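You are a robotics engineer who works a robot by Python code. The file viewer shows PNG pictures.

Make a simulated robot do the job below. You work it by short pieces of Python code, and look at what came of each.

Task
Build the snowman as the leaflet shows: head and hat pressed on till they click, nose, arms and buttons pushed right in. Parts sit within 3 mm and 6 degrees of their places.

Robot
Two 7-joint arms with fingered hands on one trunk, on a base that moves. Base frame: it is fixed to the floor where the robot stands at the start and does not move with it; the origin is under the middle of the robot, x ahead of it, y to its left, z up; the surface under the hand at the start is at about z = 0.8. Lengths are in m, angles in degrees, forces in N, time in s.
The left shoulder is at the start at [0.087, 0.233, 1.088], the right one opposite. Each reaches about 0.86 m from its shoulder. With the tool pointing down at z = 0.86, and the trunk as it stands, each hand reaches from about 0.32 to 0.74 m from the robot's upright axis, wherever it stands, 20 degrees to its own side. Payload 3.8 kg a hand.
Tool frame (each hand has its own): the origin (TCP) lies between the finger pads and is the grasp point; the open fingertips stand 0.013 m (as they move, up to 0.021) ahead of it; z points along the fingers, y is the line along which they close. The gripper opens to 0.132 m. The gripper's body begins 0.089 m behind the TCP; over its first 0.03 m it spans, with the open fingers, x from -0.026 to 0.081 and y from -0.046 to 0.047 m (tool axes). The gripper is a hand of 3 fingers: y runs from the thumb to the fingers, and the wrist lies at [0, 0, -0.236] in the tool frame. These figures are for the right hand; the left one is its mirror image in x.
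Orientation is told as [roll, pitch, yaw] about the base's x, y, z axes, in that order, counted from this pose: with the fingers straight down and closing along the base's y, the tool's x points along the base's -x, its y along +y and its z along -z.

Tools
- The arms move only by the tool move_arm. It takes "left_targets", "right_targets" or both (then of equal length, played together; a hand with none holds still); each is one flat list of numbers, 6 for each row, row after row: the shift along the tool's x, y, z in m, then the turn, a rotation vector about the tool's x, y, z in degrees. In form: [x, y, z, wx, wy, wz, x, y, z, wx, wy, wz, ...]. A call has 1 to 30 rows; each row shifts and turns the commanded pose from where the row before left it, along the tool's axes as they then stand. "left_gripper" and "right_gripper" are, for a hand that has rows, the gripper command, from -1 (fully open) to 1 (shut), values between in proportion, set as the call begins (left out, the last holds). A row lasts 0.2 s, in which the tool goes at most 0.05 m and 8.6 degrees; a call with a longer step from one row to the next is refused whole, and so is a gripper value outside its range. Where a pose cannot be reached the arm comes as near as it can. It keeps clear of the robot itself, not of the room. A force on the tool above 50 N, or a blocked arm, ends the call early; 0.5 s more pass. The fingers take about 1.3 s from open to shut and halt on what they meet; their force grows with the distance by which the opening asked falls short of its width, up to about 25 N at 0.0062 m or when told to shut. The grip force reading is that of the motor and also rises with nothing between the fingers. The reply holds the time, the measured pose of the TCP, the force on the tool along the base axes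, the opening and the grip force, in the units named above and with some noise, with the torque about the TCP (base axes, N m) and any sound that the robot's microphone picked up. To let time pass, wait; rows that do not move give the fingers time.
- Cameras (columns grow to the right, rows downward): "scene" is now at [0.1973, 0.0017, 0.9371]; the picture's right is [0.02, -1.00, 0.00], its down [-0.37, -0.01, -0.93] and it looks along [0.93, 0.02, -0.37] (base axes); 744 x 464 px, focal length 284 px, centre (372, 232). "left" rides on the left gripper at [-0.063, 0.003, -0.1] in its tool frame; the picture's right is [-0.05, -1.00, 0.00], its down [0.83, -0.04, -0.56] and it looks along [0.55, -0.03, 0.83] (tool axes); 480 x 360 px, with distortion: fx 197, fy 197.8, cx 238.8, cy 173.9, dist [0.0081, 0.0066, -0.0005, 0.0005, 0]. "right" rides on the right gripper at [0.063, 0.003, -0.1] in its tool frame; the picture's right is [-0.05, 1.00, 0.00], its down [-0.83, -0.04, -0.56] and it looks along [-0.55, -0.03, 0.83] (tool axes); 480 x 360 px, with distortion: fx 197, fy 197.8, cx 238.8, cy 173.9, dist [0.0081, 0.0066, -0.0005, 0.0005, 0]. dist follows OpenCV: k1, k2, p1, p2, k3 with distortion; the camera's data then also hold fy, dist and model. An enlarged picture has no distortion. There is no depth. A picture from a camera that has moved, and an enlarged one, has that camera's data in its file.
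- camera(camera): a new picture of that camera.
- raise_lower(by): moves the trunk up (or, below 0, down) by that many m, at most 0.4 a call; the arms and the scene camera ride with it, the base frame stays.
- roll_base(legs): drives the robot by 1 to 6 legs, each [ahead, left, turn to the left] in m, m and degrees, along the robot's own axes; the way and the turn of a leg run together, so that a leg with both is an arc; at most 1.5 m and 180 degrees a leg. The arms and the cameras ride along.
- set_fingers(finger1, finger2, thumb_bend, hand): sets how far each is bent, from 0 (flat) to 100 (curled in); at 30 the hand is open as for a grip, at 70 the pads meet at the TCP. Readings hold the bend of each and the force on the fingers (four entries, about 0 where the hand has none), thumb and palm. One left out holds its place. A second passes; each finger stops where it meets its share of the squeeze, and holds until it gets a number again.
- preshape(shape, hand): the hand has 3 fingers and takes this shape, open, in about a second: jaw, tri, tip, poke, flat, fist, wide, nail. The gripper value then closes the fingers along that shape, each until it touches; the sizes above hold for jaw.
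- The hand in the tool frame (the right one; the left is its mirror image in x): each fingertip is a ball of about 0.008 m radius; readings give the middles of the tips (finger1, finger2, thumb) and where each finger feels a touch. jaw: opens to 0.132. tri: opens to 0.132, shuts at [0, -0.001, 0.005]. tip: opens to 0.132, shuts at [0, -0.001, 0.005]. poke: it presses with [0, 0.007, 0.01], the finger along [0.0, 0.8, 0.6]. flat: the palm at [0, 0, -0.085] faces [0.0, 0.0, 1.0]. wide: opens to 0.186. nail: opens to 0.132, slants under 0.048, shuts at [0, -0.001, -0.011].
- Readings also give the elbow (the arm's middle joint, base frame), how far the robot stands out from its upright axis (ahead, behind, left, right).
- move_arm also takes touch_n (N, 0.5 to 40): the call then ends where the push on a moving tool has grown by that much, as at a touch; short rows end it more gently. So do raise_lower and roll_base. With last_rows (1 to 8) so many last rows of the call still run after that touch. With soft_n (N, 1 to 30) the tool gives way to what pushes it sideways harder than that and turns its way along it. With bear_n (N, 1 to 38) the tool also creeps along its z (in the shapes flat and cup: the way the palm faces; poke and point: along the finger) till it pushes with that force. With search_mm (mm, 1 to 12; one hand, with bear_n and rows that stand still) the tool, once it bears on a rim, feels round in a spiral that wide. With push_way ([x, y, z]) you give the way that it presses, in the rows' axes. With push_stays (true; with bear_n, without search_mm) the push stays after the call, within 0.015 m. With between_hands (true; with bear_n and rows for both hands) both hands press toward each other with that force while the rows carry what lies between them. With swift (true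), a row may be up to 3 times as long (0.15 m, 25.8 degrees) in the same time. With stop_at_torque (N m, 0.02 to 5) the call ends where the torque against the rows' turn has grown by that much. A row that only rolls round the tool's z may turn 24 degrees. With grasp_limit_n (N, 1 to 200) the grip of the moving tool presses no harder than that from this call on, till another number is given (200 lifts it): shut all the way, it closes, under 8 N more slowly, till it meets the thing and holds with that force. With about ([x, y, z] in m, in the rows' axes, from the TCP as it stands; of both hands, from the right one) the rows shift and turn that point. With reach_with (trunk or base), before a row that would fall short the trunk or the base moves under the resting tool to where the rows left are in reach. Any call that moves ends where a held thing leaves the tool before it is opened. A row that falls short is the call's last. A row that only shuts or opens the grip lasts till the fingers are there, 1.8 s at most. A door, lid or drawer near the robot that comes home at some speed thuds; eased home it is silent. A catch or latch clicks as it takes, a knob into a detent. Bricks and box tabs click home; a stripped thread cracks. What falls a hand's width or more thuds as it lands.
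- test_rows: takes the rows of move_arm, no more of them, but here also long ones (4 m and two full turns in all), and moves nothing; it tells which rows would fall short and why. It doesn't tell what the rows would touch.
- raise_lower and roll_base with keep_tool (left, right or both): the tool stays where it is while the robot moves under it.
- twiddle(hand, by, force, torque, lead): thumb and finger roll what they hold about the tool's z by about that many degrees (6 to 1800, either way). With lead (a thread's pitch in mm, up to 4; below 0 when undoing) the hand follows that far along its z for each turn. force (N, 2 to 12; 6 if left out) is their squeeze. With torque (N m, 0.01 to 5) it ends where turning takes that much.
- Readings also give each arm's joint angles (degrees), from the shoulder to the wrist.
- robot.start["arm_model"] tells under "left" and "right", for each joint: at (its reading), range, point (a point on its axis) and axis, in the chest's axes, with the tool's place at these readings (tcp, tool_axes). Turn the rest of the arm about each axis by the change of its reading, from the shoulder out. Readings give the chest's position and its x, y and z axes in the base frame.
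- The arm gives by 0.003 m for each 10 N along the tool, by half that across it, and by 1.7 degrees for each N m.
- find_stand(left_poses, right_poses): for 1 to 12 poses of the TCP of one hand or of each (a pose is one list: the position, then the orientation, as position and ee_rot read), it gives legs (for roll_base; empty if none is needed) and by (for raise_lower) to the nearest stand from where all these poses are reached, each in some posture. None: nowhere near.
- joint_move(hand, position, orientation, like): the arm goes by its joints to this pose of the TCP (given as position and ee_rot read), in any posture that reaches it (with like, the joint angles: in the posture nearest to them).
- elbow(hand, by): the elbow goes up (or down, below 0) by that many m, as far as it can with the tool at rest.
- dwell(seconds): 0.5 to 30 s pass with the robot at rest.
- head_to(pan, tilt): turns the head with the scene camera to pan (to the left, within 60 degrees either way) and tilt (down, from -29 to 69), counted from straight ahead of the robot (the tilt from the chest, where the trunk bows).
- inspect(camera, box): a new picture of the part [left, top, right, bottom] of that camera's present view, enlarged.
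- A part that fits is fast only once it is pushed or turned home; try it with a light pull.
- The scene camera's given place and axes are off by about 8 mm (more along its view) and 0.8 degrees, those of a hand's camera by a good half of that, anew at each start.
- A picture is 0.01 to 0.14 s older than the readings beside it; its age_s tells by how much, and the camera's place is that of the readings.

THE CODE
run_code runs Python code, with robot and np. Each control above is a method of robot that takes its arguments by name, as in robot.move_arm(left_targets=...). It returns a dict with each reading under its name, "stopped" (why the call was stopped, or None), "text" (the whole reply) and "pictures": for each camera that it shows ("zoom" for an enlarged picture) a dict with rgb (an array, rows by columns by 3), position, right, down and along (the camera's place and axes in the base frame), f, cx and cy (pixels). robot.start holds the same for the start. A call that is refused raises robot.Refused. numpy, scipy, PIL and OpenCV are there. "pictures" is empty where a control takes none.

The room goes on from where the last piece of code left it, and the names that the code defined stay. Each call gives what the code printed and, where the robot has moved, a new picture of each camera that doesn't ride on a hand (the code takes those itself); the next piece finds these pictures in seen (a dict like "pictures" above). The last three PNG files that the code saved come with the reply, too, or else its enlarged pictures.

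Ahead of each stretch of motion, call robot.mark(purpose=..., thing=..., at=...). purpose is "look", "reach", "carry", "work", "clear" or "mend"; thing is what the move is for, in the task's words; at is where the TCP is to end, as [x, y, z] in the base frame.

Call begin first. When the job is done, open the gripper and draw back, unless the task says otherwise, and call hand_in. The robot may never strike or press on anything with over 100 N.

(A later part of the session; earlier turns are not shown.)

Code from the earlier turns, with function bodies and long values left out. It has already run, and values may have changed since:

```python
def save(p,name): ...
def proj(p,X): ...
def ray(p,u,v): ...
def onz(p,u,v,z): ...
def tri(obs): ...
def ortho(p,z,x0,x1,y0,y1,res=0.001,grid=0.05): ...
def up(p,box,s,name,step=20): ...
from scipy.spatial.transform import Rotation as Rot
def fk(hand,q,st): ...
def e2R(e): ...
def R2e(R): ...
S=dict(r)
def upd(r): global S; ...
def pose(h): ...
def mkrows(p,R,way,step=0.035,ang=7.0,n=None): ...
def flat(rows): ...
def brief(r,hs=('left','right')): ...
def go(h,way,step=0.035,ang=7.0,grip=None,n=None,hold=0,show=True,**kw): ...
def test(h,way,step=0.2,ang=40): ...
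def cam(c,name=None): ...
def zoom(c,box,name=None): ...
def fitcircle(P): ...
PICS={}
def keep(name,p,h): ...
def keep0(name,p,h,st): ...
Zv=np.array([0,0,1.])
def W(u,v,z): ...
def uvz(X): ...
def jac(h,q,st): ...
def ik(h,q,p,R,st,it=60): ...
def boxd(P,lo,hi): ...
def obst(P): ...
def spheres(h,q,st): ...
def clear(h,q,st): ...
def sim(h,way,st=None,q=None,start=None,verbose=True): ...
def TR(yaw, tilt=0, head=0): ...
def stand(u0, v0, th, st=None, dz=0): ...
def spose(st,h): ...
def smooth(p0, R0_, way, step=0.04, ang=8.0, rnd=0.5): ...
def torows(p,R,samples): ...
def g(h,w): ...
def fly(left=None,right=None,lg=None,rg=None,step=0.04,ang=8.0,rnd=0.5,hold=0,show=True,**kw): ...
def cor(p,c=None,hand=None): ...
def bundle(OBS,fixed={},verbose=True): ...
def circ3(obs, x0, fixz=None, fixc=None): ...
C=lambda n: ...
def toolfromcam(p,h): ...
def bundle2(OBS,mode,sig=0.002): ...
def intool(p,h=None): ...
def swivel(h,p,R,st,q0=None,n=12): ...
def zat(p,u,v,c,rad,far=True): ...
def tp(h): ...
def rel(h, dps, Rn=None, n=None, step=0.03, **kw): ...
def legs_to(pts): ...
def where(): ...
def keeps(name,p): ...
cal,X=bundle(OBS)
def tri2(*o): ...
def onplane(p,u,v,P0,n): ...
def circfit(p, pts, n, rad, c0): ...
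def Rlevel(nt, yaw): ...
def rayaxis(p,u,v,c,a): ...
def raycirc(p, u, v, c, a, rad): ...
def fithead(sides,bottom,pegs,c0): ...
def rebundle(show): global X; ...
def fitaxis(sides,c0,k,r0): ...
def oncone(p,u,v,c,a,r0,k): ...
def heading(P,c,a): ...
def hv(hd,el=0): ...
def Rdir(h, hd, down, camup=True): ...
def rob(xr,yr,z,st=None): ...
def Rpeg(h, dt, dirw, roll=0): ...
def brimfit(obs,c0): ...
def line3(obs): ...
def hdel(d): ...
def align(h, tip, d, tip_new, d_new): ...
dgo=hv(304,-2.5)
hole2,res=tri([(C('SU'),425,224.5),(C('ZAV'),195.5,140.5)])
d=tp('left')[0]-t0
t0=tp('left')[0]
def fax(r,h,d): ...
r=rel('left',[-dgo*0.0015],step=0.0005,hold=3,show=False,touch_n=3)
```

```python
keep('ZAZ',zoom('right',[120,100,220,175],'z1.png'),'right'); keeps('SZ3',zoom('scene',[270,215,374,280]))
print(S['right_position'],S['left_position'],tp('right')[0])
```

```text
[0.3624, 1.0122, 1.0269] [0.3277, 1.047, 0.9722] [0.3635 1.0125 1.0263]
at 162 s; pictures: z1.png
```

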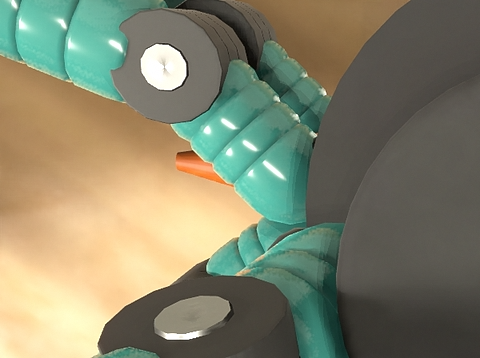

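```python
pt,res=tri([(C('ZAZ'),178,161),(C('SZ2'),140,243),(C('ZAY'),139,302)]); print(uvz(pt),res)
hl=tri([(C('SZ2'),368,228),(C('ZAV'),194.5,140.5)])[0]; print(uvz(hl),uvz(hole2)); print(hdel(hole2-pt),np.linalg.norm(hole2-pt))
pt0,res=tri([(C('ZAU'),91,181),(C('ZAV'),160,320)]); print('before',uvz(pt0),res,hdel(hole2-pt0))
```

```text
[0.5362 0.975  0.9755] [0.0011 0.0011 0.0007]
[0.5545 0.942  0.9708] [0.5537 0.9427 0.9711]
[298.5  -6.8] 0.03705375364740763
before [0.5219 0.9918 0.972 ] [0.0005 0.0005] [303.   -0.8]
at 162 s; pictures: none, as the robot has not moved
```

```python
robot.mark(purpose='mend',thing='nose',at=list(pose('left')[0]))
dnow=(hole2-pt)/np.linalg.norm(hole2-pt); dgo=hv(304,-1.5)
p1,R1=align('left',hole2,dnow,hole2-dgo*0.007,dgo)
pr,Rr=pose('right')
r=fly(left=[(p1,R1)],right=[(pr+[0,0,-0.005],Rr)],step=0.0025,ang=2.5,hold=2)
keep('ZBA',zoom('right',[110,90,230,180],'z1.png'),'right'); keeps('SBA',zoom('scene',[260,215,364,280],'z2.png')); keep('ZBB',zoom('left',[195,95,305,195],'z3.png'),'left');
```

```text
t 163.6 stopped: None
left [0.3222, 1.0498, 0.9696] [-52.4, -89.7, 17.4] F [4.2, -1.9, 1.4] T [0.03, 0.02, -0.05] w 0.0022 gf 8.8 q [54.9, 41.8, -62.3, 91.0, 8.0, 13.4, 142.8] elb [-0.1487, 1.285, 1.0312]
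right [0.3618, 1.0121, 1.026] [-0.1, 15.6, -130.1] F [-3.7, 0.6, 10.1] T [0.0, 0.04, -0.01] w 0.0416 gf 25.1 q [138.8, -23.7, 140.8, 91.3, 86.4, 70.6, -143.3] elb [0.0281, 0.937, 1.2958]
extra {'left_mean force': [3.65, -2.36, 1.74], 'left_touch': [[-0.0054, 0.0052, 0.0067], [0.0059, 0.0069, 0.0098], [-0.001, 0.0012, 0.0047]], 'right_mean force': [-4.09, 0.89, 9.54], 'right_touch': [[0.0093, 0.024, 0.0046], [-0.0092, 0.0227, 0.005], [0.0009, -0.0229, 0.0026]], "left joints allow a turn about the tool's z of": [360.0, -80.0], "right joints allow a turn about the tool's z of": [310.0, -30.0], 'stops so far': 1}
at 164 s; pictures: scene, z1.png, z2.png, z3.png
```

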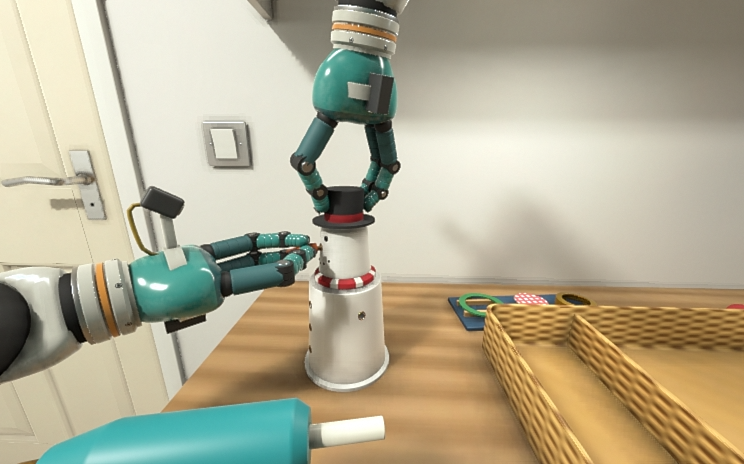

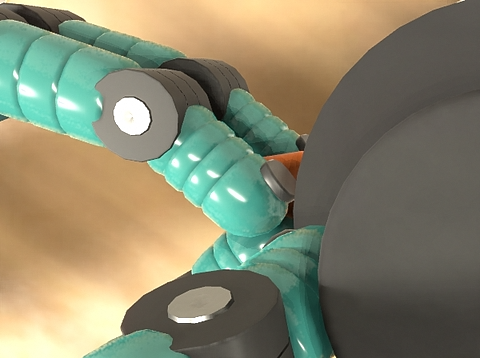

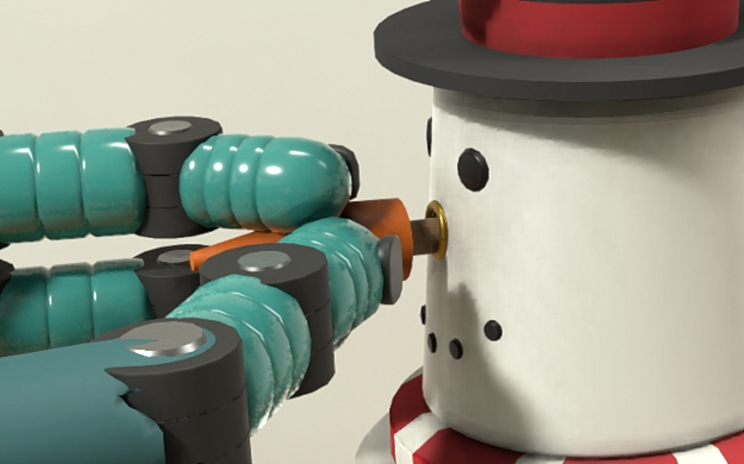

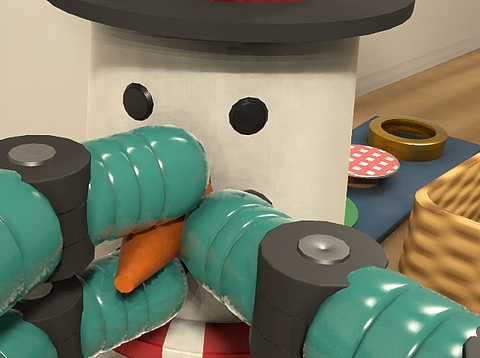

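```python
hl,res=tri([(C('SBA'),436,230),(C('ZAV'),194.5,140.5)]); print('hole',uvz(hl),res)
pt,res=tri([(C('SBA'),191,260),(C('ZBB'),124,285)]); print(uvz(pt),res,hdel(hl-pt),np.linalg.norm(hl-pt))
tl,Rl=tp('left'); print('point in tool',Rl.T@(pt-tl),'hole in tool',Rl.T@(hl-tl),S['left_fingertips'],S['left_finger forces'])
print('eyes',[uvz(tri([(C('SBA'),*a),(C('ZBB'),*b)])[0]) for a,b in [((473,170),(248,116)),((429,135),(138,102))]])
e1,e2=[tri([(C('SBA'),*a),(C('ZBB'),*b)])[0] for a,b in [((473,170),(248,116)),((429,135),(138,102))]]; print(hdel(e2-e1))
up(PICS['ZAT'],[160,90,300,230],6,'a.png',10); up(PICS['SI'],[325,222,391,288],12,'b.png',10)
```

```text
hole [0.5543 0.9422 0.9709] [0.0003 0.0003]
[0.5343 0.9771 0.9725] [0. 0.] [299.9  -2.4] 0.04024672304411803
point in tool [-0.0015  0.0116 -0.0131] hole in tool [0.0001 0.0024 0.0261] [[-0.0125, 0.0061, 0.0045], [0.0125, 0.0084, 0.0059], [-0.0001, -0.0066, 0.0023]] [7.1, 7.5, 0.0, 0.0, 3.8, 0.0]
eyes [array([0.547 , 0.9339, 0.9844]), array([0.5655, 0.945 , 0.9846])]
[31.   0.6]
at 164 s; pictures: a.png, b.png
```

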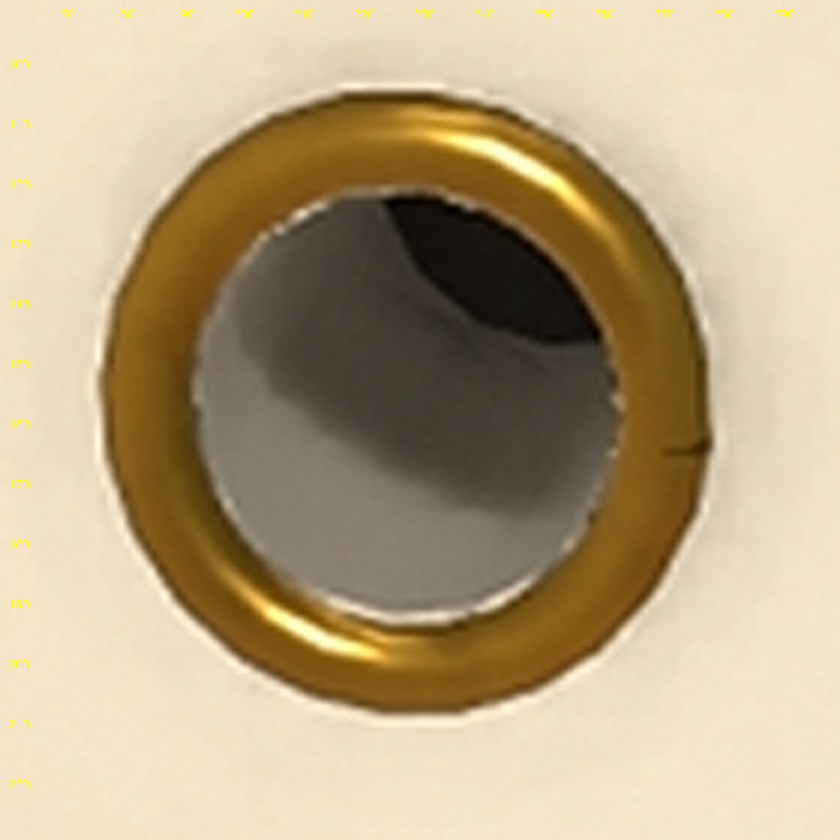

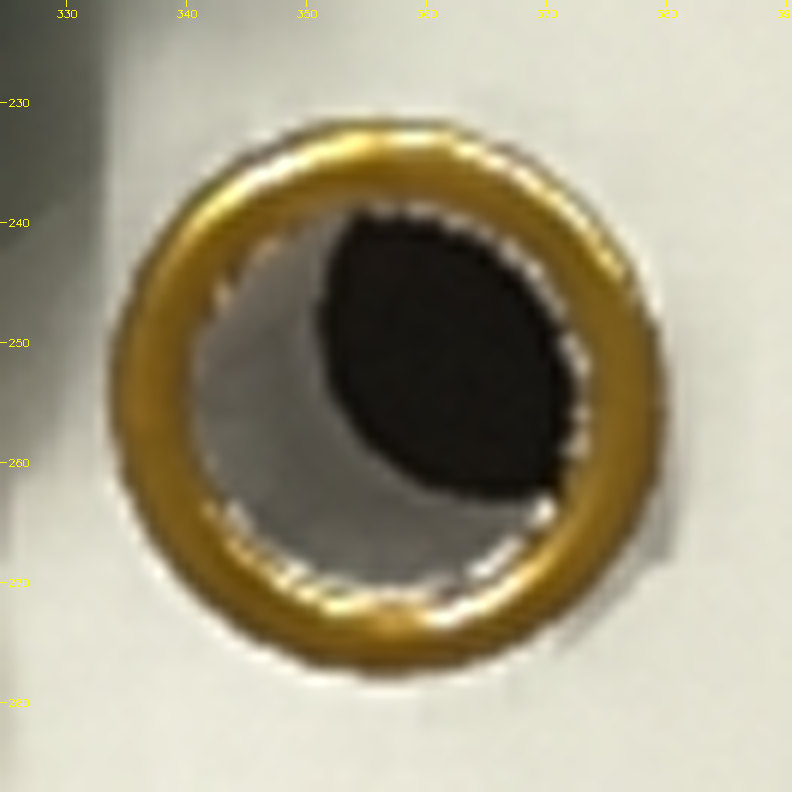

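```python
dgo=hv(300,-10); dnow=(hl-pt)/np.linalg.norm(hl-pt)
p1,R1=align('left',hl,dnow,hl+dgo*0.0015+hv(30)*0.0004,dgo)
robot.mark(purpose='mend',thing='nose',at=list(p1))
r=fly(left=[(p1,R1)],step=0.001,ang=2.0,hold=3)
def fcomp(r,h,d):
    F=np.array(r.get(h+'_mean force',r[h+'_ft_force'])); s=np.cross(Zv,d); s/=np.linalg.norm(s); return np.round([F@d,F@s,F@np.cross(d,s)],2)
print('F along,left,up',fcomp(r,'left',dgo))
keeps('SBB',zoom('scene',[260,215,364,280],'z2.png')); keep('ZBC',zoom('left',[195,95,305,195],'z3.png'),'left');
```

```text
t 165.3 stopped: None
left [0.3232, 1.0492, 0.9724] [11.1, -82.1, -45.9] F [0.2, 0.8, 1.9] T [-0.01, 0.0, -0.01] w 0.0017 gf 5.9 q [63.2, 46.1, -70.1, 95.1, 9.4, 6.6, 147.0] elb [-0.1379, 1.2975, 1.0702]
extra {'left_mean force': [-0.26, -0.13, 1.27], 'left_touch': [[-0.0052, 0.0051, 0.0087], [0.0053, 0.0067, 0.0071], [-0.0001, 0.0002, 0.0068]], 'right_mean force': [-2.71, 0.04, 8.26], 'right_touch': [[0.0087, 0.0235, 0.004], [-0.0085, 0.0221, 0.0048], [0.0004, -0.0232, 0.0023]], "left joints allow a turn about the tool's z of": [360.0, -80.0], 'stops so far': 1}
F along,left,up [-0.3  -0.28  1.24]
at 165 s; pictures: scene, z2.png, z3.png
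```

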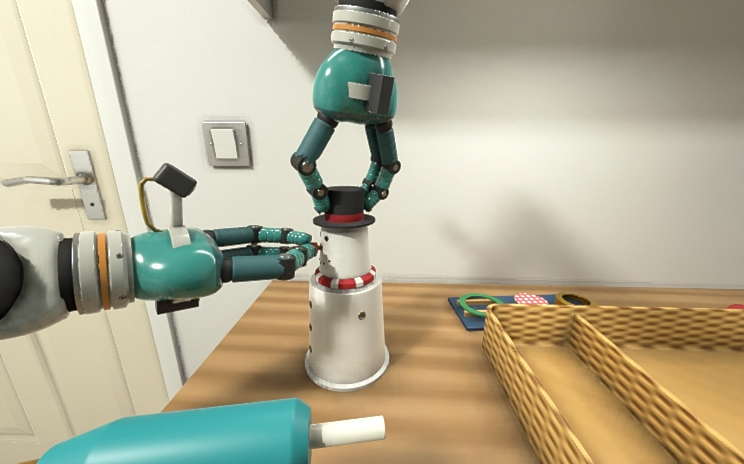

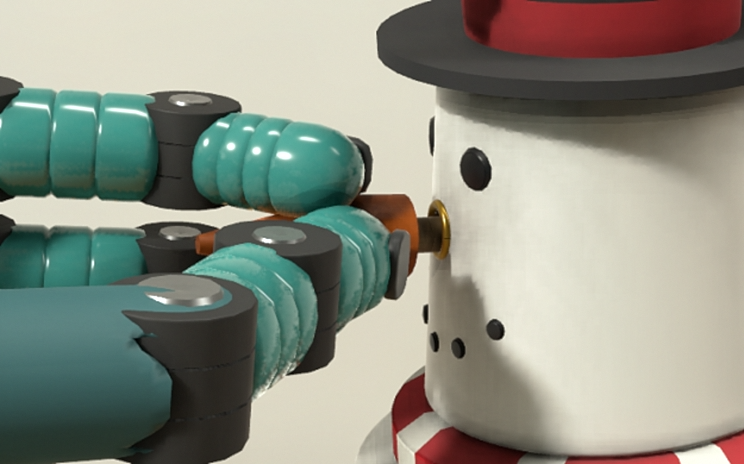

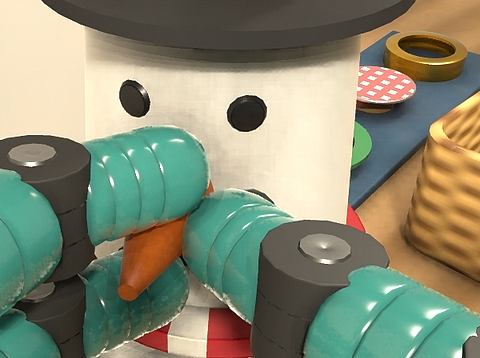

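```python
robot.mark(purpose='work',thing='nose',at=list(pose('left')[0]+dgo*0.006))
t0=tp('left')[0]
r=rel('left',[dgo*0.002+[0,0,0.0009],dgo*0.0055],step=0.001,hold=3,show=False,touch_n=7); print((tp('left')[0]-t0)@dgo,fcomp(r,'left',dgo),r.get('heard'),r['stopped'],r['left_touch'],r['left_finger forces'],r.get('right_mean force'))
keeps('SBC',zoom('scene',[260,215,364,280],'z2.png')); keep('ZBD',zoom('left',[195,95,305,195],'z3.png'),'left');
```

```text
0.005535461254948621 [-2.9  -0.58 -0.41] None None [[-0.0055, 0.0056, 0.0078], [0.0059, 0.0067, 0.0086], [0.0001, -0.0001, 0.0059]] [6.5, 7.1, 0.0, 0.1, 3.7, 0.1] [-0.54, -0.44, 7.63]
at 168 s; pictures: scene, z2.png, z3.png
```

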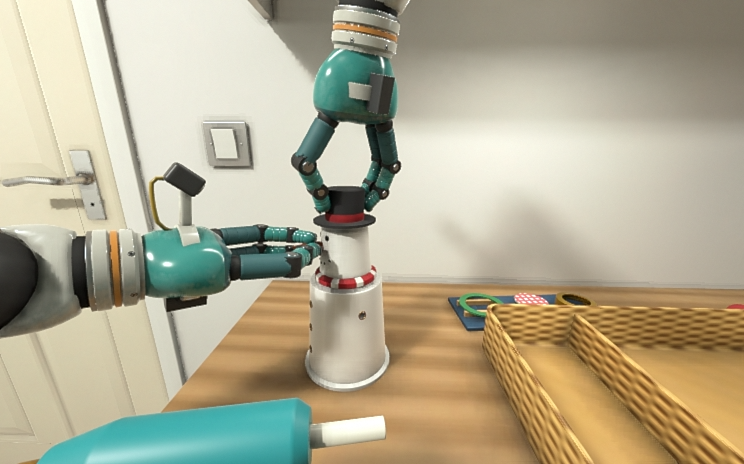

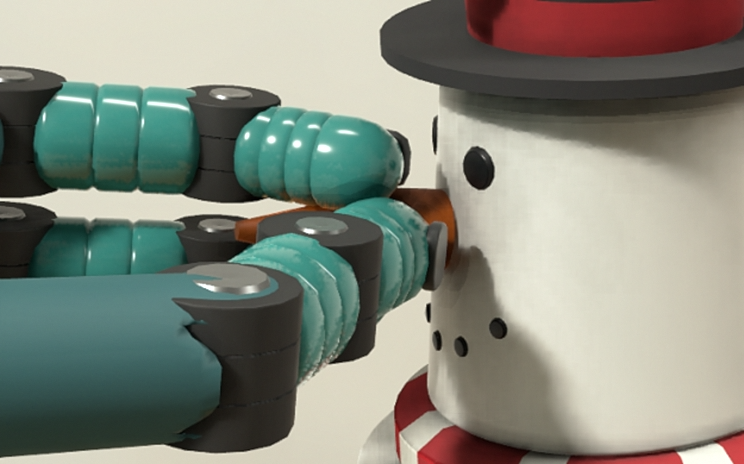

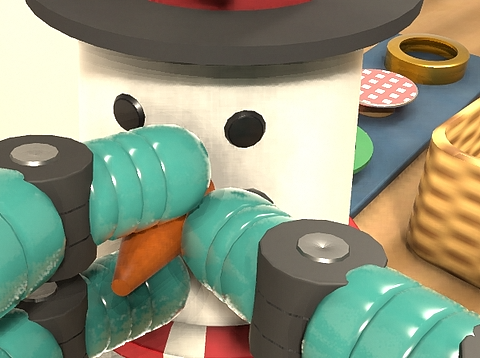

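```python
r=rel('left',[dgo*0.002],step=0.001,hold=3,show=False); print('push',(tp('left')[0]-t0)@dgo,fcomp(r,'left',dgo),r.get('heard'),r['stopped'],r['left_finger forces'],r.get('right_mean force'))
keeps('SBD',zoom('scene',[290,222,354,262],'z1.png'))
r=rel('left',[-dgo*0.003],step=0.001,hold=3,show=False); print('ease',(tp('left')[0]-t0)@dgo,fcomp(r,'left',dgo),r.get('heard'),r['stopped'],r['left_finger forces'],r.get('right_mean force'))
keeps('SBE',zoom('scene',[290,222,354,262],'z2.png'));
```

```text
push 0.006946183056264081 [-5.44 -0.85 -1.24] None None [6.8, 7.4, 0.0, 0.0, 4.6, 0.0] [0.81, -0.92, 7.58]
ease 0.00626995700497522 [-0.53  0.42 -0.98] None None [6.5, 7.8, 0.0, 0.0, 3.0, 0.0] [-0.7, -0.35, 8.13]
at 170 s; pictures: scene, z1.png, z2.png
```

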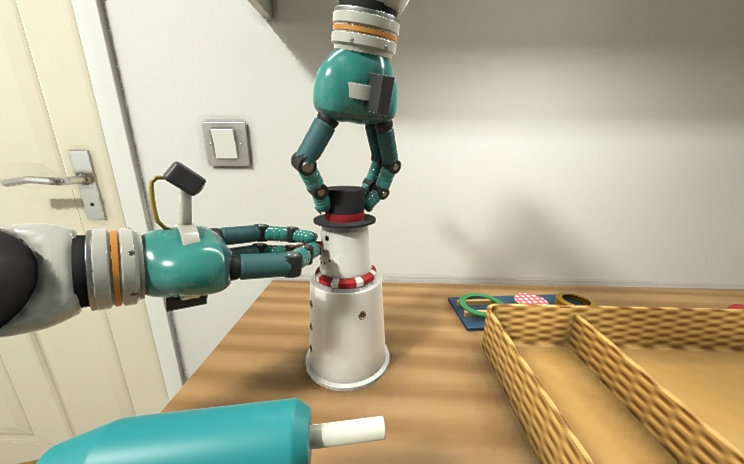

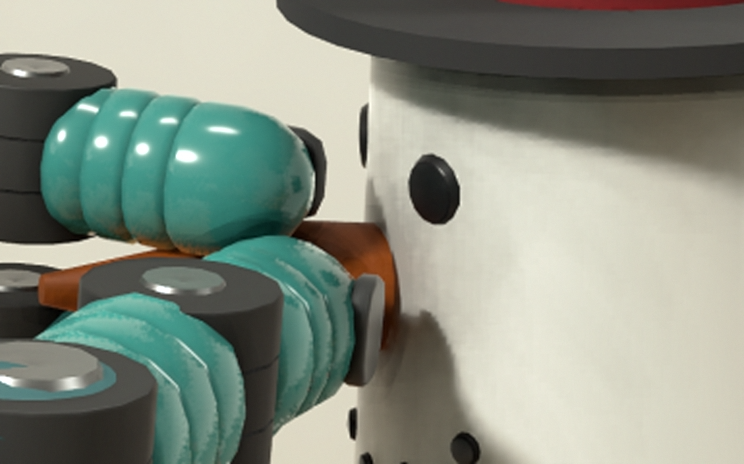

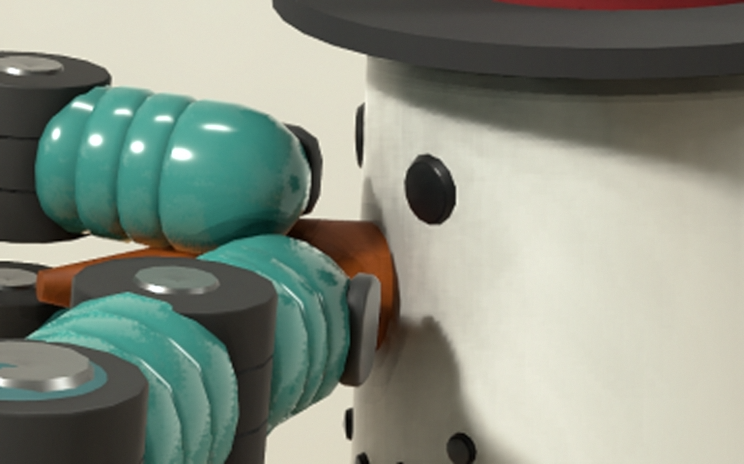

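```python
r=rel('left',[-dgo*0.0013],step=0.0007,hold=3,show=False); print('pull',(tp('left')[0]-t0)@dgo,fcomp(r,'left',dgo),r.get('heard'),r['stopped'],r['left_finger forces'],r.get('right_mean force'))
keeps('SBF',zoom('scene',[290,222,354,262],'z2.png'));
```

```text
pull 0.006067019028780585 [-0.31  0.4  -0.97] None None [6.3, 7.5, 0.1, 0.1, 2.7, 0.0] [-1.22, -0.32, 8.45]
at 171 s; pictures: scene, z2.png
```

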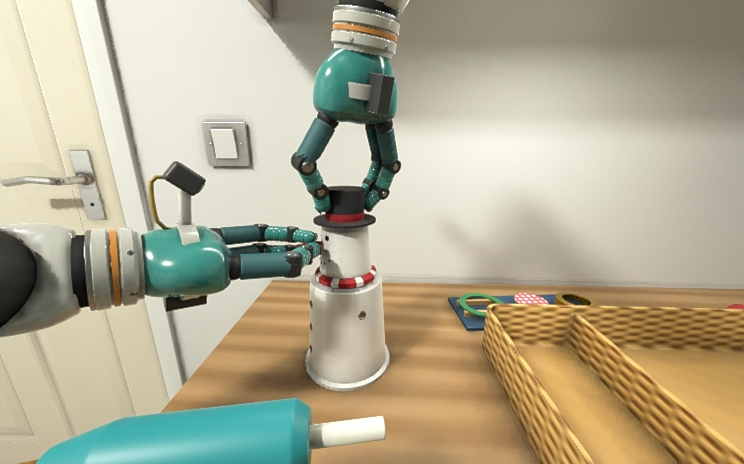

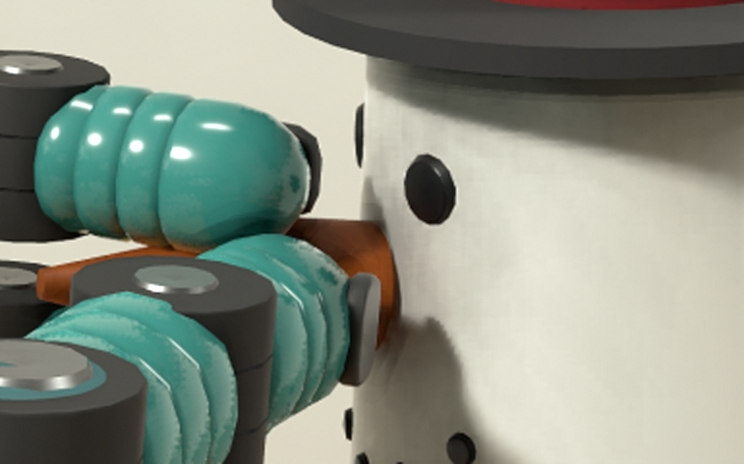

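```python
r=rel('left',[-dgo*0.0016],step=0.0008,hold=3,show=False); print('pull',(tp('left')[0]-t0)@dgo,fcomp(r,'left',dgo),r.get('heard'),r['stopped'],r['left_finger forces'],r.get('right_mean force'))
keeps('SBG',zoom('scene',[290,222,354,262],'z2.png'));
```

```text
pull 0.004051867041565601 [ 0.46 -0.09 -0.56] None None [6.0, 6.7, 0.0, 0.0, 2.8, 0.0] [-0.61, -0.35, 8.28]
at 173 s; pictures: scene, z2.png
```

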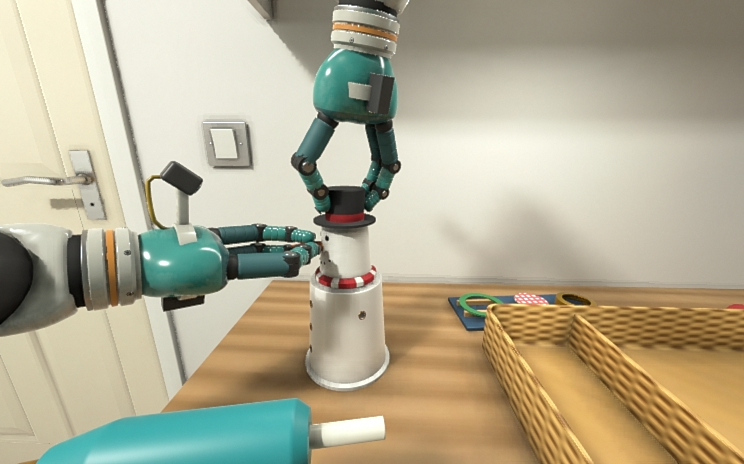

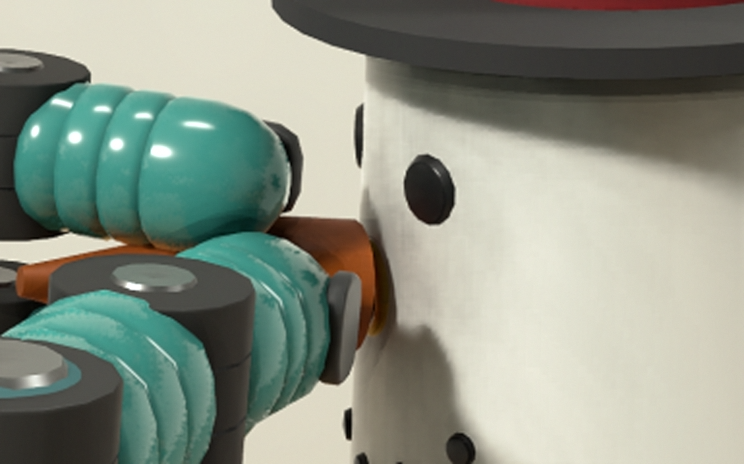

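```python
robot.mark(purpose='work',thing='nose',at=list(pose('left')[0]+dgo*0.003))
r=rel('left',[dgo*0.0068],step=0.0012,hold=3,show=False); print('push',(tp('left')[0]-t0)@dgo,fcomp(r,'left',dgo),r.get('heard'),r['stopped'],r['left_finger forces'],r.get('right_mean force'))
keeps('SBH',zoom('scene',[290,222,354,262],'z1.png'))
robot.mark(purpose='clear',thing='nose',at=list(pose('left')[0]-dgo*0.04))
r=upd(robot.move_arm(left_targets=[0]*6,left_gripper=g('left',0.04),grasp_limit_n=200))
r=rel('left',[-dgo*0.042],step=0.012,show=False)
keeps('SBI',zoom('scene',[270,215,374,280],'z2.png')); keep('ZBE',zoom('left',[195,95,305,195],'z3.png'),'left'); print(S['left_fingertips'])
```

```text
push 0.007184482766572987 [-5.69 -0.41  0.06] None None [6.4, 6.4, 0.0, 0.0, 3.9, 0.0] [0.78, -1.42, 8.0]
[[-0.0123, 0.0287, 0.0045], [0.0134, 0.0285, 0.0055], [-0.0004, -0.0297, 0.0041]]
at 177 s; pictures: scene, z1.png, z2.png, z3.png
```

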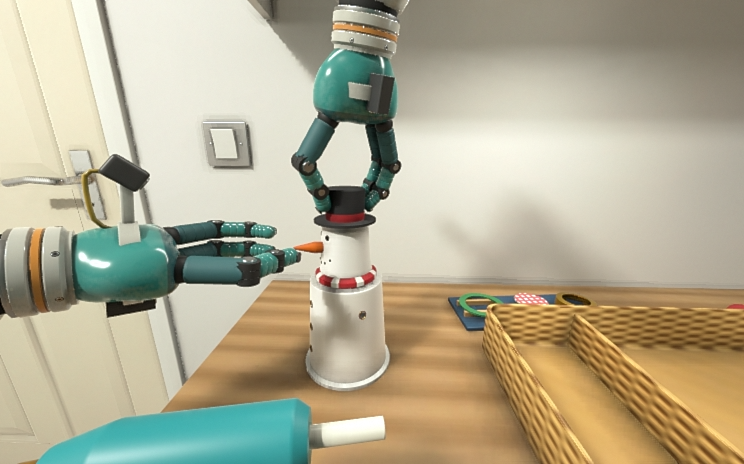

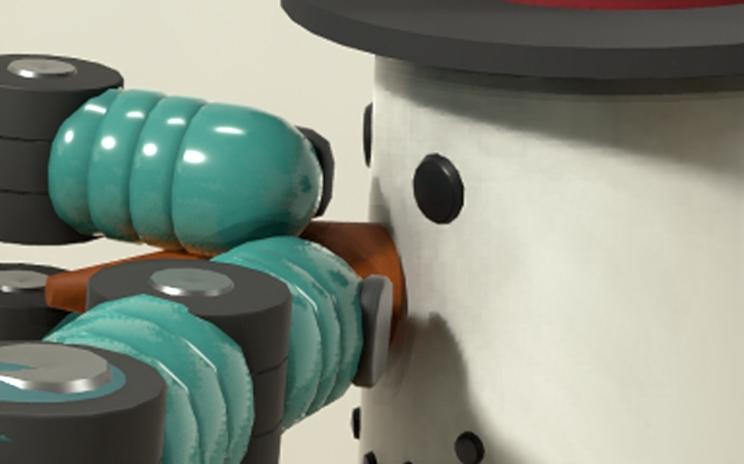

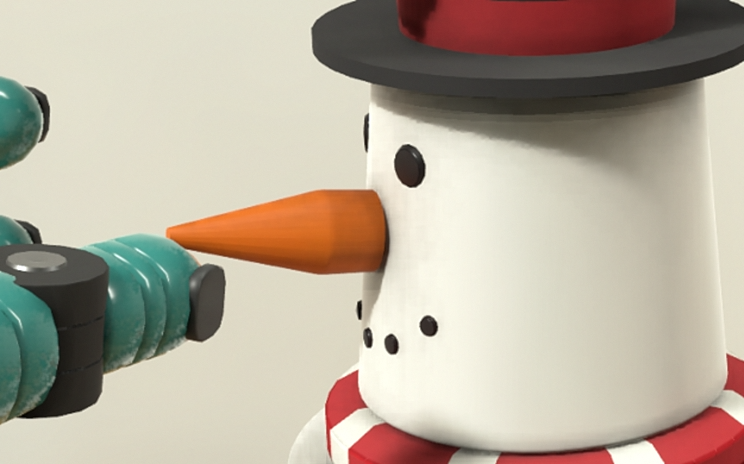

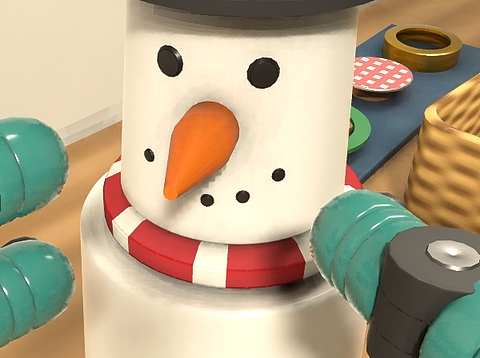

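```python
pt,res=tri([(C('SBI'),168,234),(C('ZBE'),170.5,194)]); rt,res2=tri([(C('SBI'),375,230),(C('ZBE'),211.5,127)]); print(uvz(pt),res,uvz(rt),res2,hdel(rt-pt),np.linalg.norm(rt-pt))
print(hdel(line3([('SBI',(168,234),(320,232)),('ZBE',(170.5,194),(204,143))])))
keep('PL25',cam('left','a.png'),'left')
keep('ZBF',zoom('left',[215,185,275,275],'z1.png'),'left')
up(PICS['SG'],[335,190,400,405],5,'b.png',10)
```

```text
[0.5391 0.9706 0.9754] [0.0001 0.0001] [0.5554 0.9405 0.9714] [0.0006 0.0006] [298.4  -6.7] 0.034493929582537323
[118.5   7.9]
at 177 s; pictures: a.png, z1.png, b.png
```

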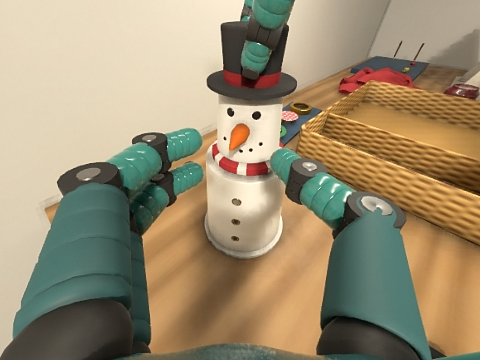

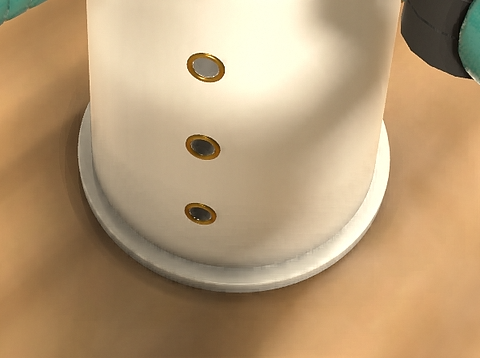

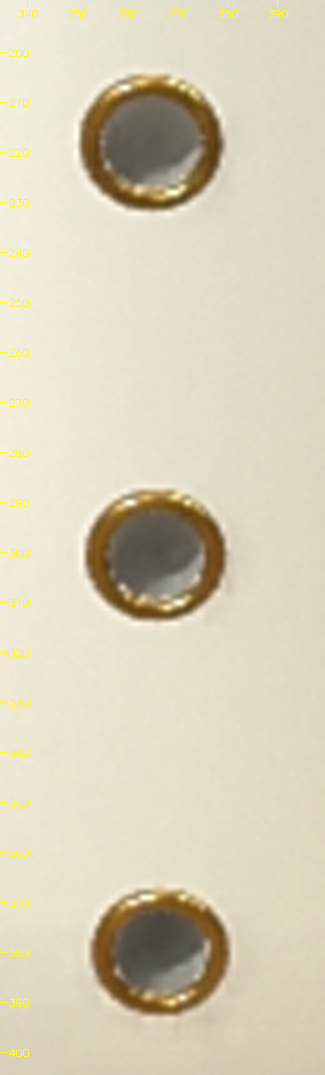

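```python
dgo=hv(299.5,-8.5)
tl,Rl=tp('left'); ball=tl+Rl@np.array([0.0125,0.0285,0.005]); want=pt-dgo*0.014+hv(30)*0.0012
print(uvz(ball),uvz(want),(pt-ball)@dgo)
robot.mark(purpose='work',thing='nose',at=list(tl+want-ball+dgo*0.008))
d=want-ball; dax=d@dgo
pr,Rr=pose('right'); pl,Rl_=pose('left')
r=fly(left=[(pl+dgo*min(dax,-0.004),Rl_),(pl+d,Rl_)],right=[(pr+[0,0,-0.0025],Rr)],step=0.01,rnd=0.4,hold=1,show=False)
keeps('SBJ',zoom('scene',[260,215,364,280],'z2.png')); keep('ZBG',zoom('left',[130,95,270,195],'z3.png'),'left'); keep('ZBH',zoom('right',[100,90,220,180],'z1.png'),'right'); print(r.get('right_ft_force'))
```

```text
[0.5417 1.0018 0.9685] [0.5333 0.9833 0.9775] 0.024515234367535454
[-1.0, 0.2, 11.3]
at 178 s; pictures: scene, z2.png, z3.png, z1.png
```

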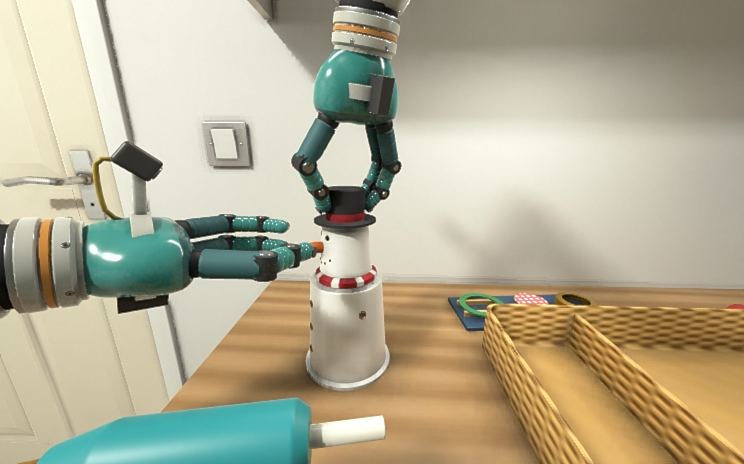

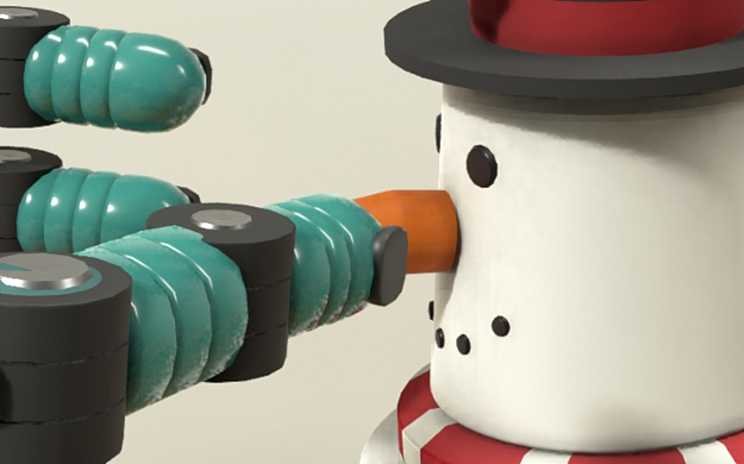

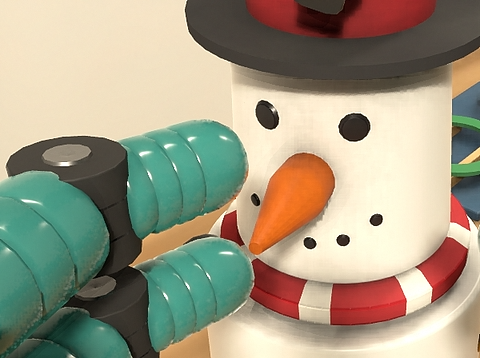

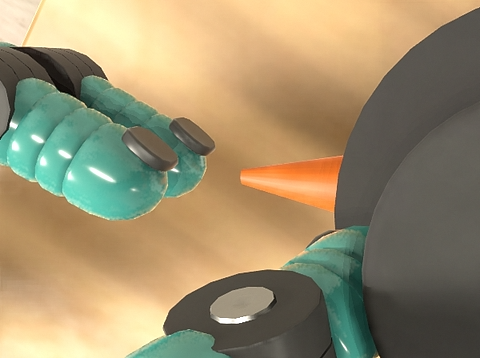

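```python
t0=tp('left')[0]
r=rel('left',[dgo*0.005,dgo*0.009],step=0.002,hold=2,show=False,touch_n=10); print('push',(tp('left')[0]-t0)@dgo,fcomp(r,'left',dgo),r.get('heard'),r['stopped'],r.get('left_touch'),r['left_finger forces'],r.get('right_mean force'))
keeps('SBK',zoom('scene',[260,215,364,280],'z2.png')); keep('ZBI',zoom('right',[100,90,220,180],'z1.png'),'right');
```

```text
push 0.013253722940560306 [-1.57  2.26  0.58] None None [None, [0.0129, 0.0239, 0.0052], None] [0.0, 2.8, 0.0, 0.1, 0.0, 0.0] [-2.08, -0.86, 11.73]
at 180 s; pictures: scene, z2.png, z1.png
```

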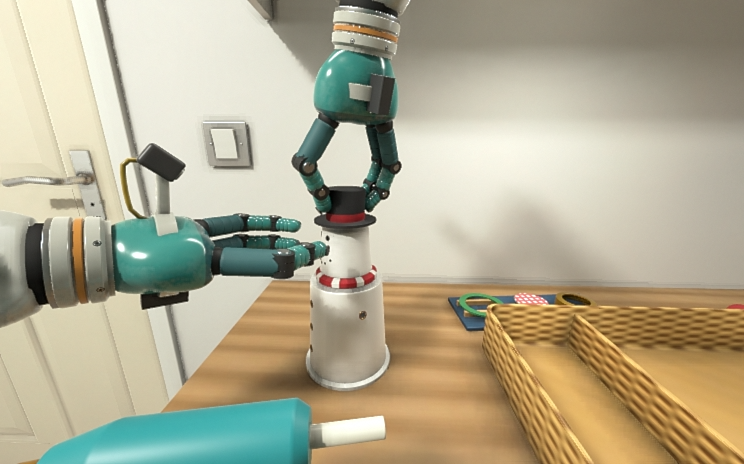

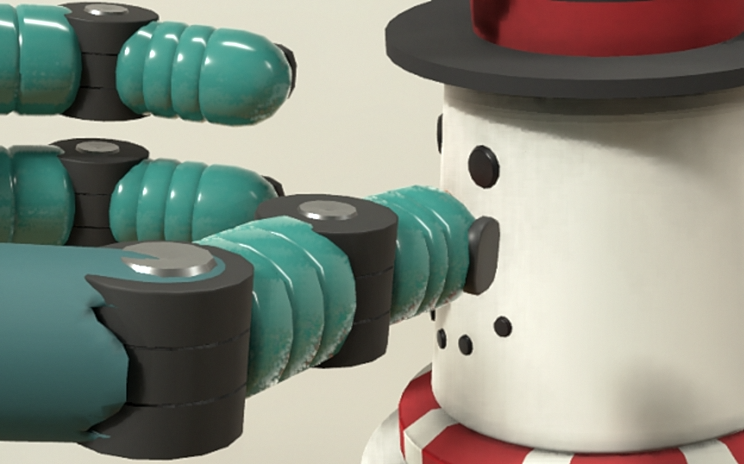

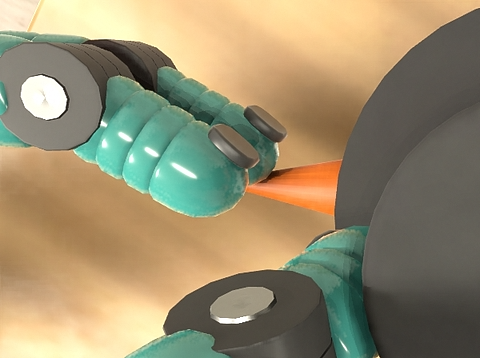

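```python
robot.mark(purpose='clear',thing='nose',at=list(pose('left')[0]-dgo*0.05))
r=rel('left',[hv(30)*0.005-dgo*0.001,-dgo*0.02+hv(30)*0.008,-dgo*0.03+hv(30)*0.01],step=0.012,show=False)
keeps('SBL',zoom('scene',[270,200,394,277],'z1.png')); keep('ZBJ',zoom('left',[170,85,310,190],'z3.png'),'left')
robot.mark(purpose='work',thing='hat',at=list(pose('right')[0]))
t0=tp('right')[0]
r=rel('right',[[0,0,0.0075]],step=0.002,hold=3,show=False); print((tp('right')[0]-t0),r.get('right_mean force'),r.get('heard'),r['stopped'])
keeps('SBM',zoom('scene',[270,200,394,277],'z2.png'));
```

```text
[ 0.0002 -0.0016  0.0002] [-0.19, -0.64, 0.61] None None
at 184 s; pictures: scene, z1.png, z3.png, z2.png
```

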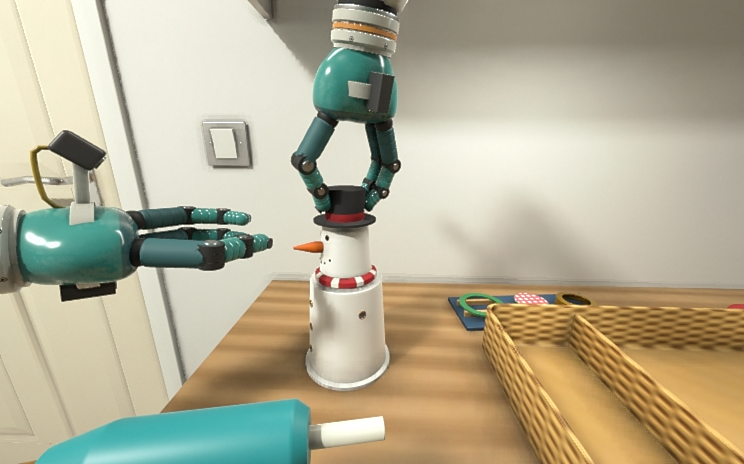

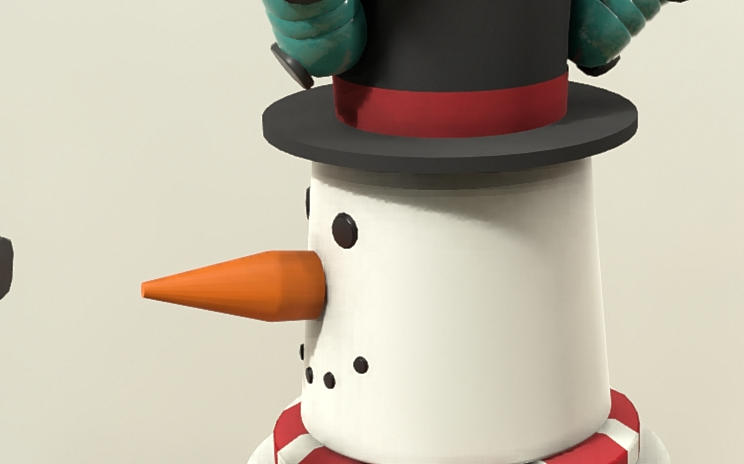

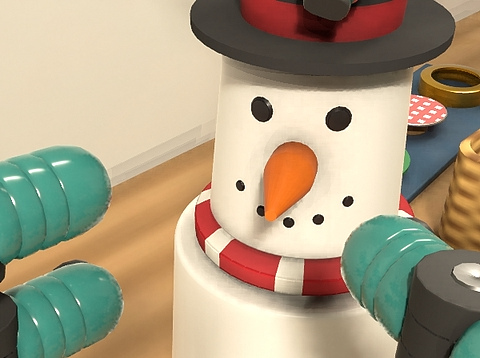

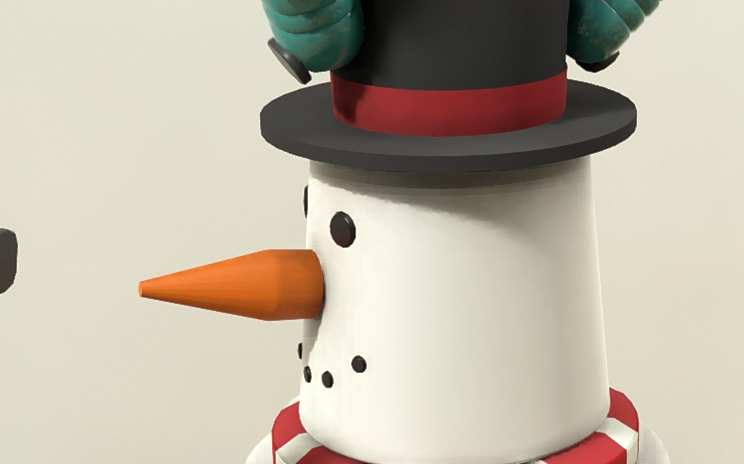

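```python
r=rel('right',[[0,0,0.002]],step=0.0007,hold=3,show=False,touch_n=3.5); print((tp('right')[0]-t0),r.get('right_mean force'),r['right_ft_force'],r.get('heard'),r['stopped'])
keeps('SBN',zoom('scene',[270,200,394,277],'z2.png'))
pt,res=tri([(C('SBL'),142,290),(C('ZBJ'),271,214.5)]); print(hdel(line3([('SBL',(142,290),(272,286)),('ZBJ',(271,214.5),(290,173))])),uvz(pt),res)
```

```text
[0.0008 0.0002 0.0007] [0.42, -0.81, -3.32] [-1.0, 0.6, -3.1] None stopped in row 6 (right hand): the force on the tool changed by as much as was asked; the commanded pose now lies on the row's line, as far along as the tool got
[118.9   7. ] [0.5396 0.9705 0.9751] [0.0005 0.0005]
at 185 s; pictures: scene, z2.png
```

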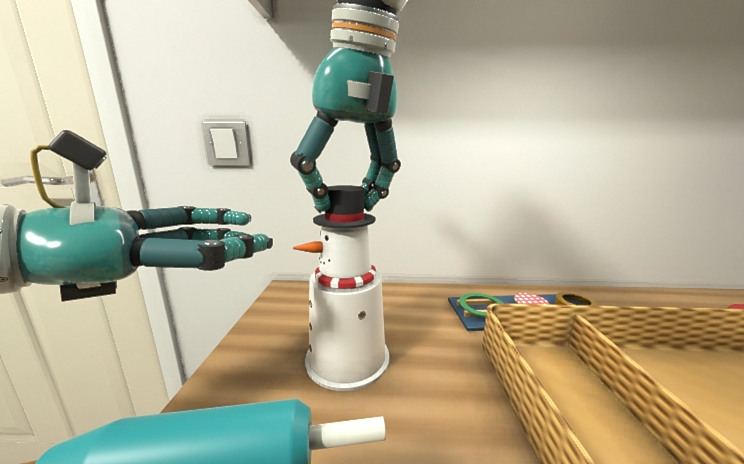

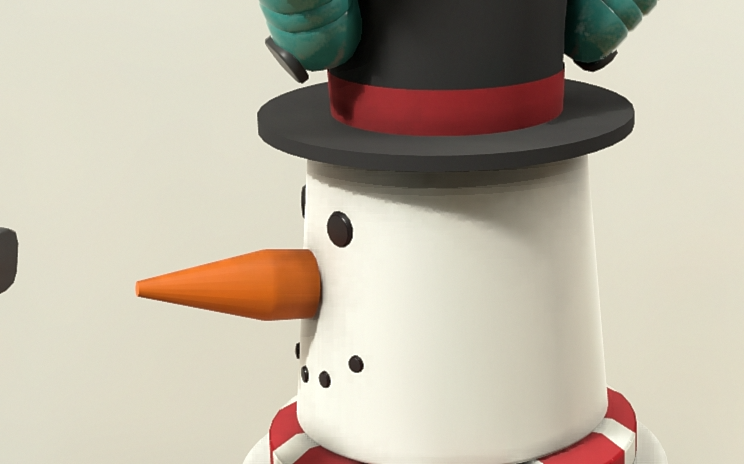

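```python
r=rel('right',[[0,0,-0.002]],step=0.002,show=False)
th=where()[2]
wr=[(pose('right')[0]+[0,0,0.05]+W(-0.005,-0.005,0),pose('right')[1]),(rob(0.50,-0.17,1.075),TR(188+th,15,8+th))]
Rride=TR(138+th,8,-42+th); pl,Rl=pose('left')
def mid(Ra,Rb,s): return Rot.from_rotvec(Rot.from_matrix(Rb@Ra.T).as_rotvec()*s).as_matrix()@Ra
wl=[(pl+hv(120)*0.05+[0,0,0.04],mid(Rl,Rride,0.35)),(rob(0.44,0.15,1.06),Rride)]
ql,_,e1=sim('left',wl); qr,_,e2=sim('right',wr)
stA=stand(0.04,-0.05,-3); gg=np.r_[X['green'][:2],0.835]
for ps in [135,150]:
    sim('left',[(gg+[0,0,0.06],TR(ps,5,ps-180)),(gg,TR(ps,5,ps-180))],st=stA,q=ql,start=jac('left',ql,stA)[1:3])
print(uvz(jac('right',qr,stA)[1]))
```

```text
q [ 91.  57. -90.  77. -13.  56. 140.] err 0.0000 elbow uvz [0.154 1.315 1.218]
  q [119.  67. -99. 110. -69.  70. 110.] err 0.0000 elbow uvz [0.107 1.305 1.347]
  clear {'gun': (0.051, 'palm')} emax 0.0000
  q [ 143.  -22.  139.   91.   82.   75. -142.] err 0.0000 elbow uvz [0.214 0.906 1.32 ]
  q [ 145.  -22.  138.  104.   82.   74. -144.] err 0.0000 elbow uvz [0.207 0.905 1.328]
  clear {'shelf': (0.024, 'fore')} emax 0.0000
  q [ 104.   24. -101.   67.  -73.   64.  107.] err 0.0000 elbow uvz [0.401 0.154 1.23 ]
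  q [  99.   20. -103.   62.  -75.   60.  106.] err 0.0000 elbow uvz [0.402 0.144 1.192]
  clear {'leaflet': (0.074, 'upper'), 'shelf': (0.068, 'fore')} emax 0.0000
  q [ 105.   24. -103.   67.  -72.   63.  123.] err 0.0000 elbow uvz [0.401 0.15  1.235]
  q [ 100.   20. -105.   63.  -75.   59.  122.] err 0.0000 elbow uvz [0.401 0.139 1.196]
  clear {'leaflet': (0.077, 'fore'), 'shelf': (0.069, 'fore')} emax 0.0000
[ 0.5304 -0.2459  1.075 ]
at 186 s; pictures: scene
```

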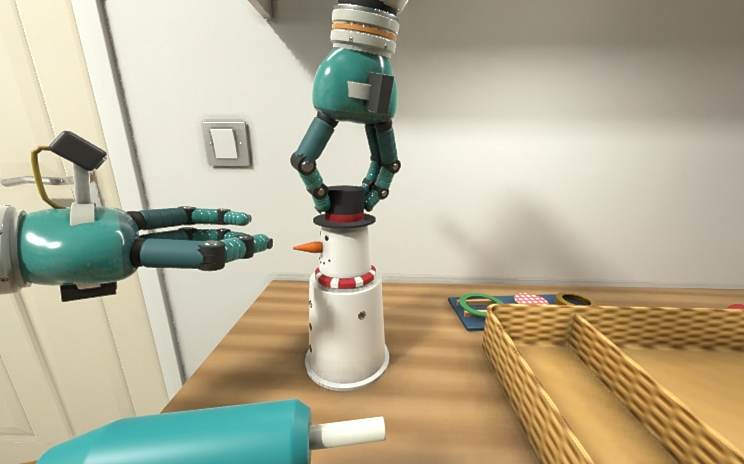

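```python
robot.mark(purpose='clear',thing='hat',at=list(wr[-1][0]))
r=upd(robot.move_arm(right_targets=[0]*6,right_gripper=g('right',0.07)))
r=fly(left=wl,right=wr,step=0.03)
keeps('SBO',zoom('scene',[225,180,535,400],'z1.png'))
if not r['stopped']:
    robot.mark(purpose='reach',thing='green button',at=list(gg))
    r=upd(robot.roll_base(legs=legs_to([(0.015,0.55,-3),(0.035,-0.06,-3)]))); brief(r); print(where())
```

```text
t 192.6 stopped: None
left [0.1337, 1.1726, 1.0621] [0.0, 8.1, 170.5] F [0.4, -0.2, -0.5] T [-0.04, 0.0, 0.04] w 0.0409 gf 0.0 q [118.0, 66.8, -97.4, 110.2, -69.3, 70.7, 110.5] elb [-0.17, 1.2968, 1.3432]
right [0.357, 0.9361, 1.0752] [0.1, 15.2, -139.4] F [-1.1, 0.3, -1.0] T [0.01, 0.0, -0.04] w 0.0687 gf 0.0 q [145.1, -22.5, 137.7, 103.8, 82.5, 74.3, -144.2] elb [0.0136, 0.9276, 1.3231]
extra {"left joints allow a turn about the tool's z of": [280.0, -80.0], "right joints allow a turn about the tool's z of": [310.0, -30.0], 'stops so far': 1}
t 201.3 stopped: None
left [0.46, 0.1788, 1.0608] [0.1, 8.0, 147.8] F [0.2, -0.1, 0.3] T [0.0, -0.02, 0.02] w 0.0409 gf 0.0 q [118.0, 66.8, -97.4, 110.2, -69.3, 70.7, 110.5] elb [0.2325, 0.4137, 1.3449]
right [0.5735, -0.127, 1.0735] [0.1, 15.1, -162.4] F [0.0, 0.7, -0.4] T [0.0, 0.03, 0.0] w 0.0687 gf 0.0 q [145.1, -22.5, 137.7, 103.8, 82.5, 74.3, -144.2] elb [0.2522, -0.002, 1.3248]
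extra {'stops so far': 1}
[ 0.0417 -0.054  -2.2   ]
at 201 s; pictures: scene, z1.png
```

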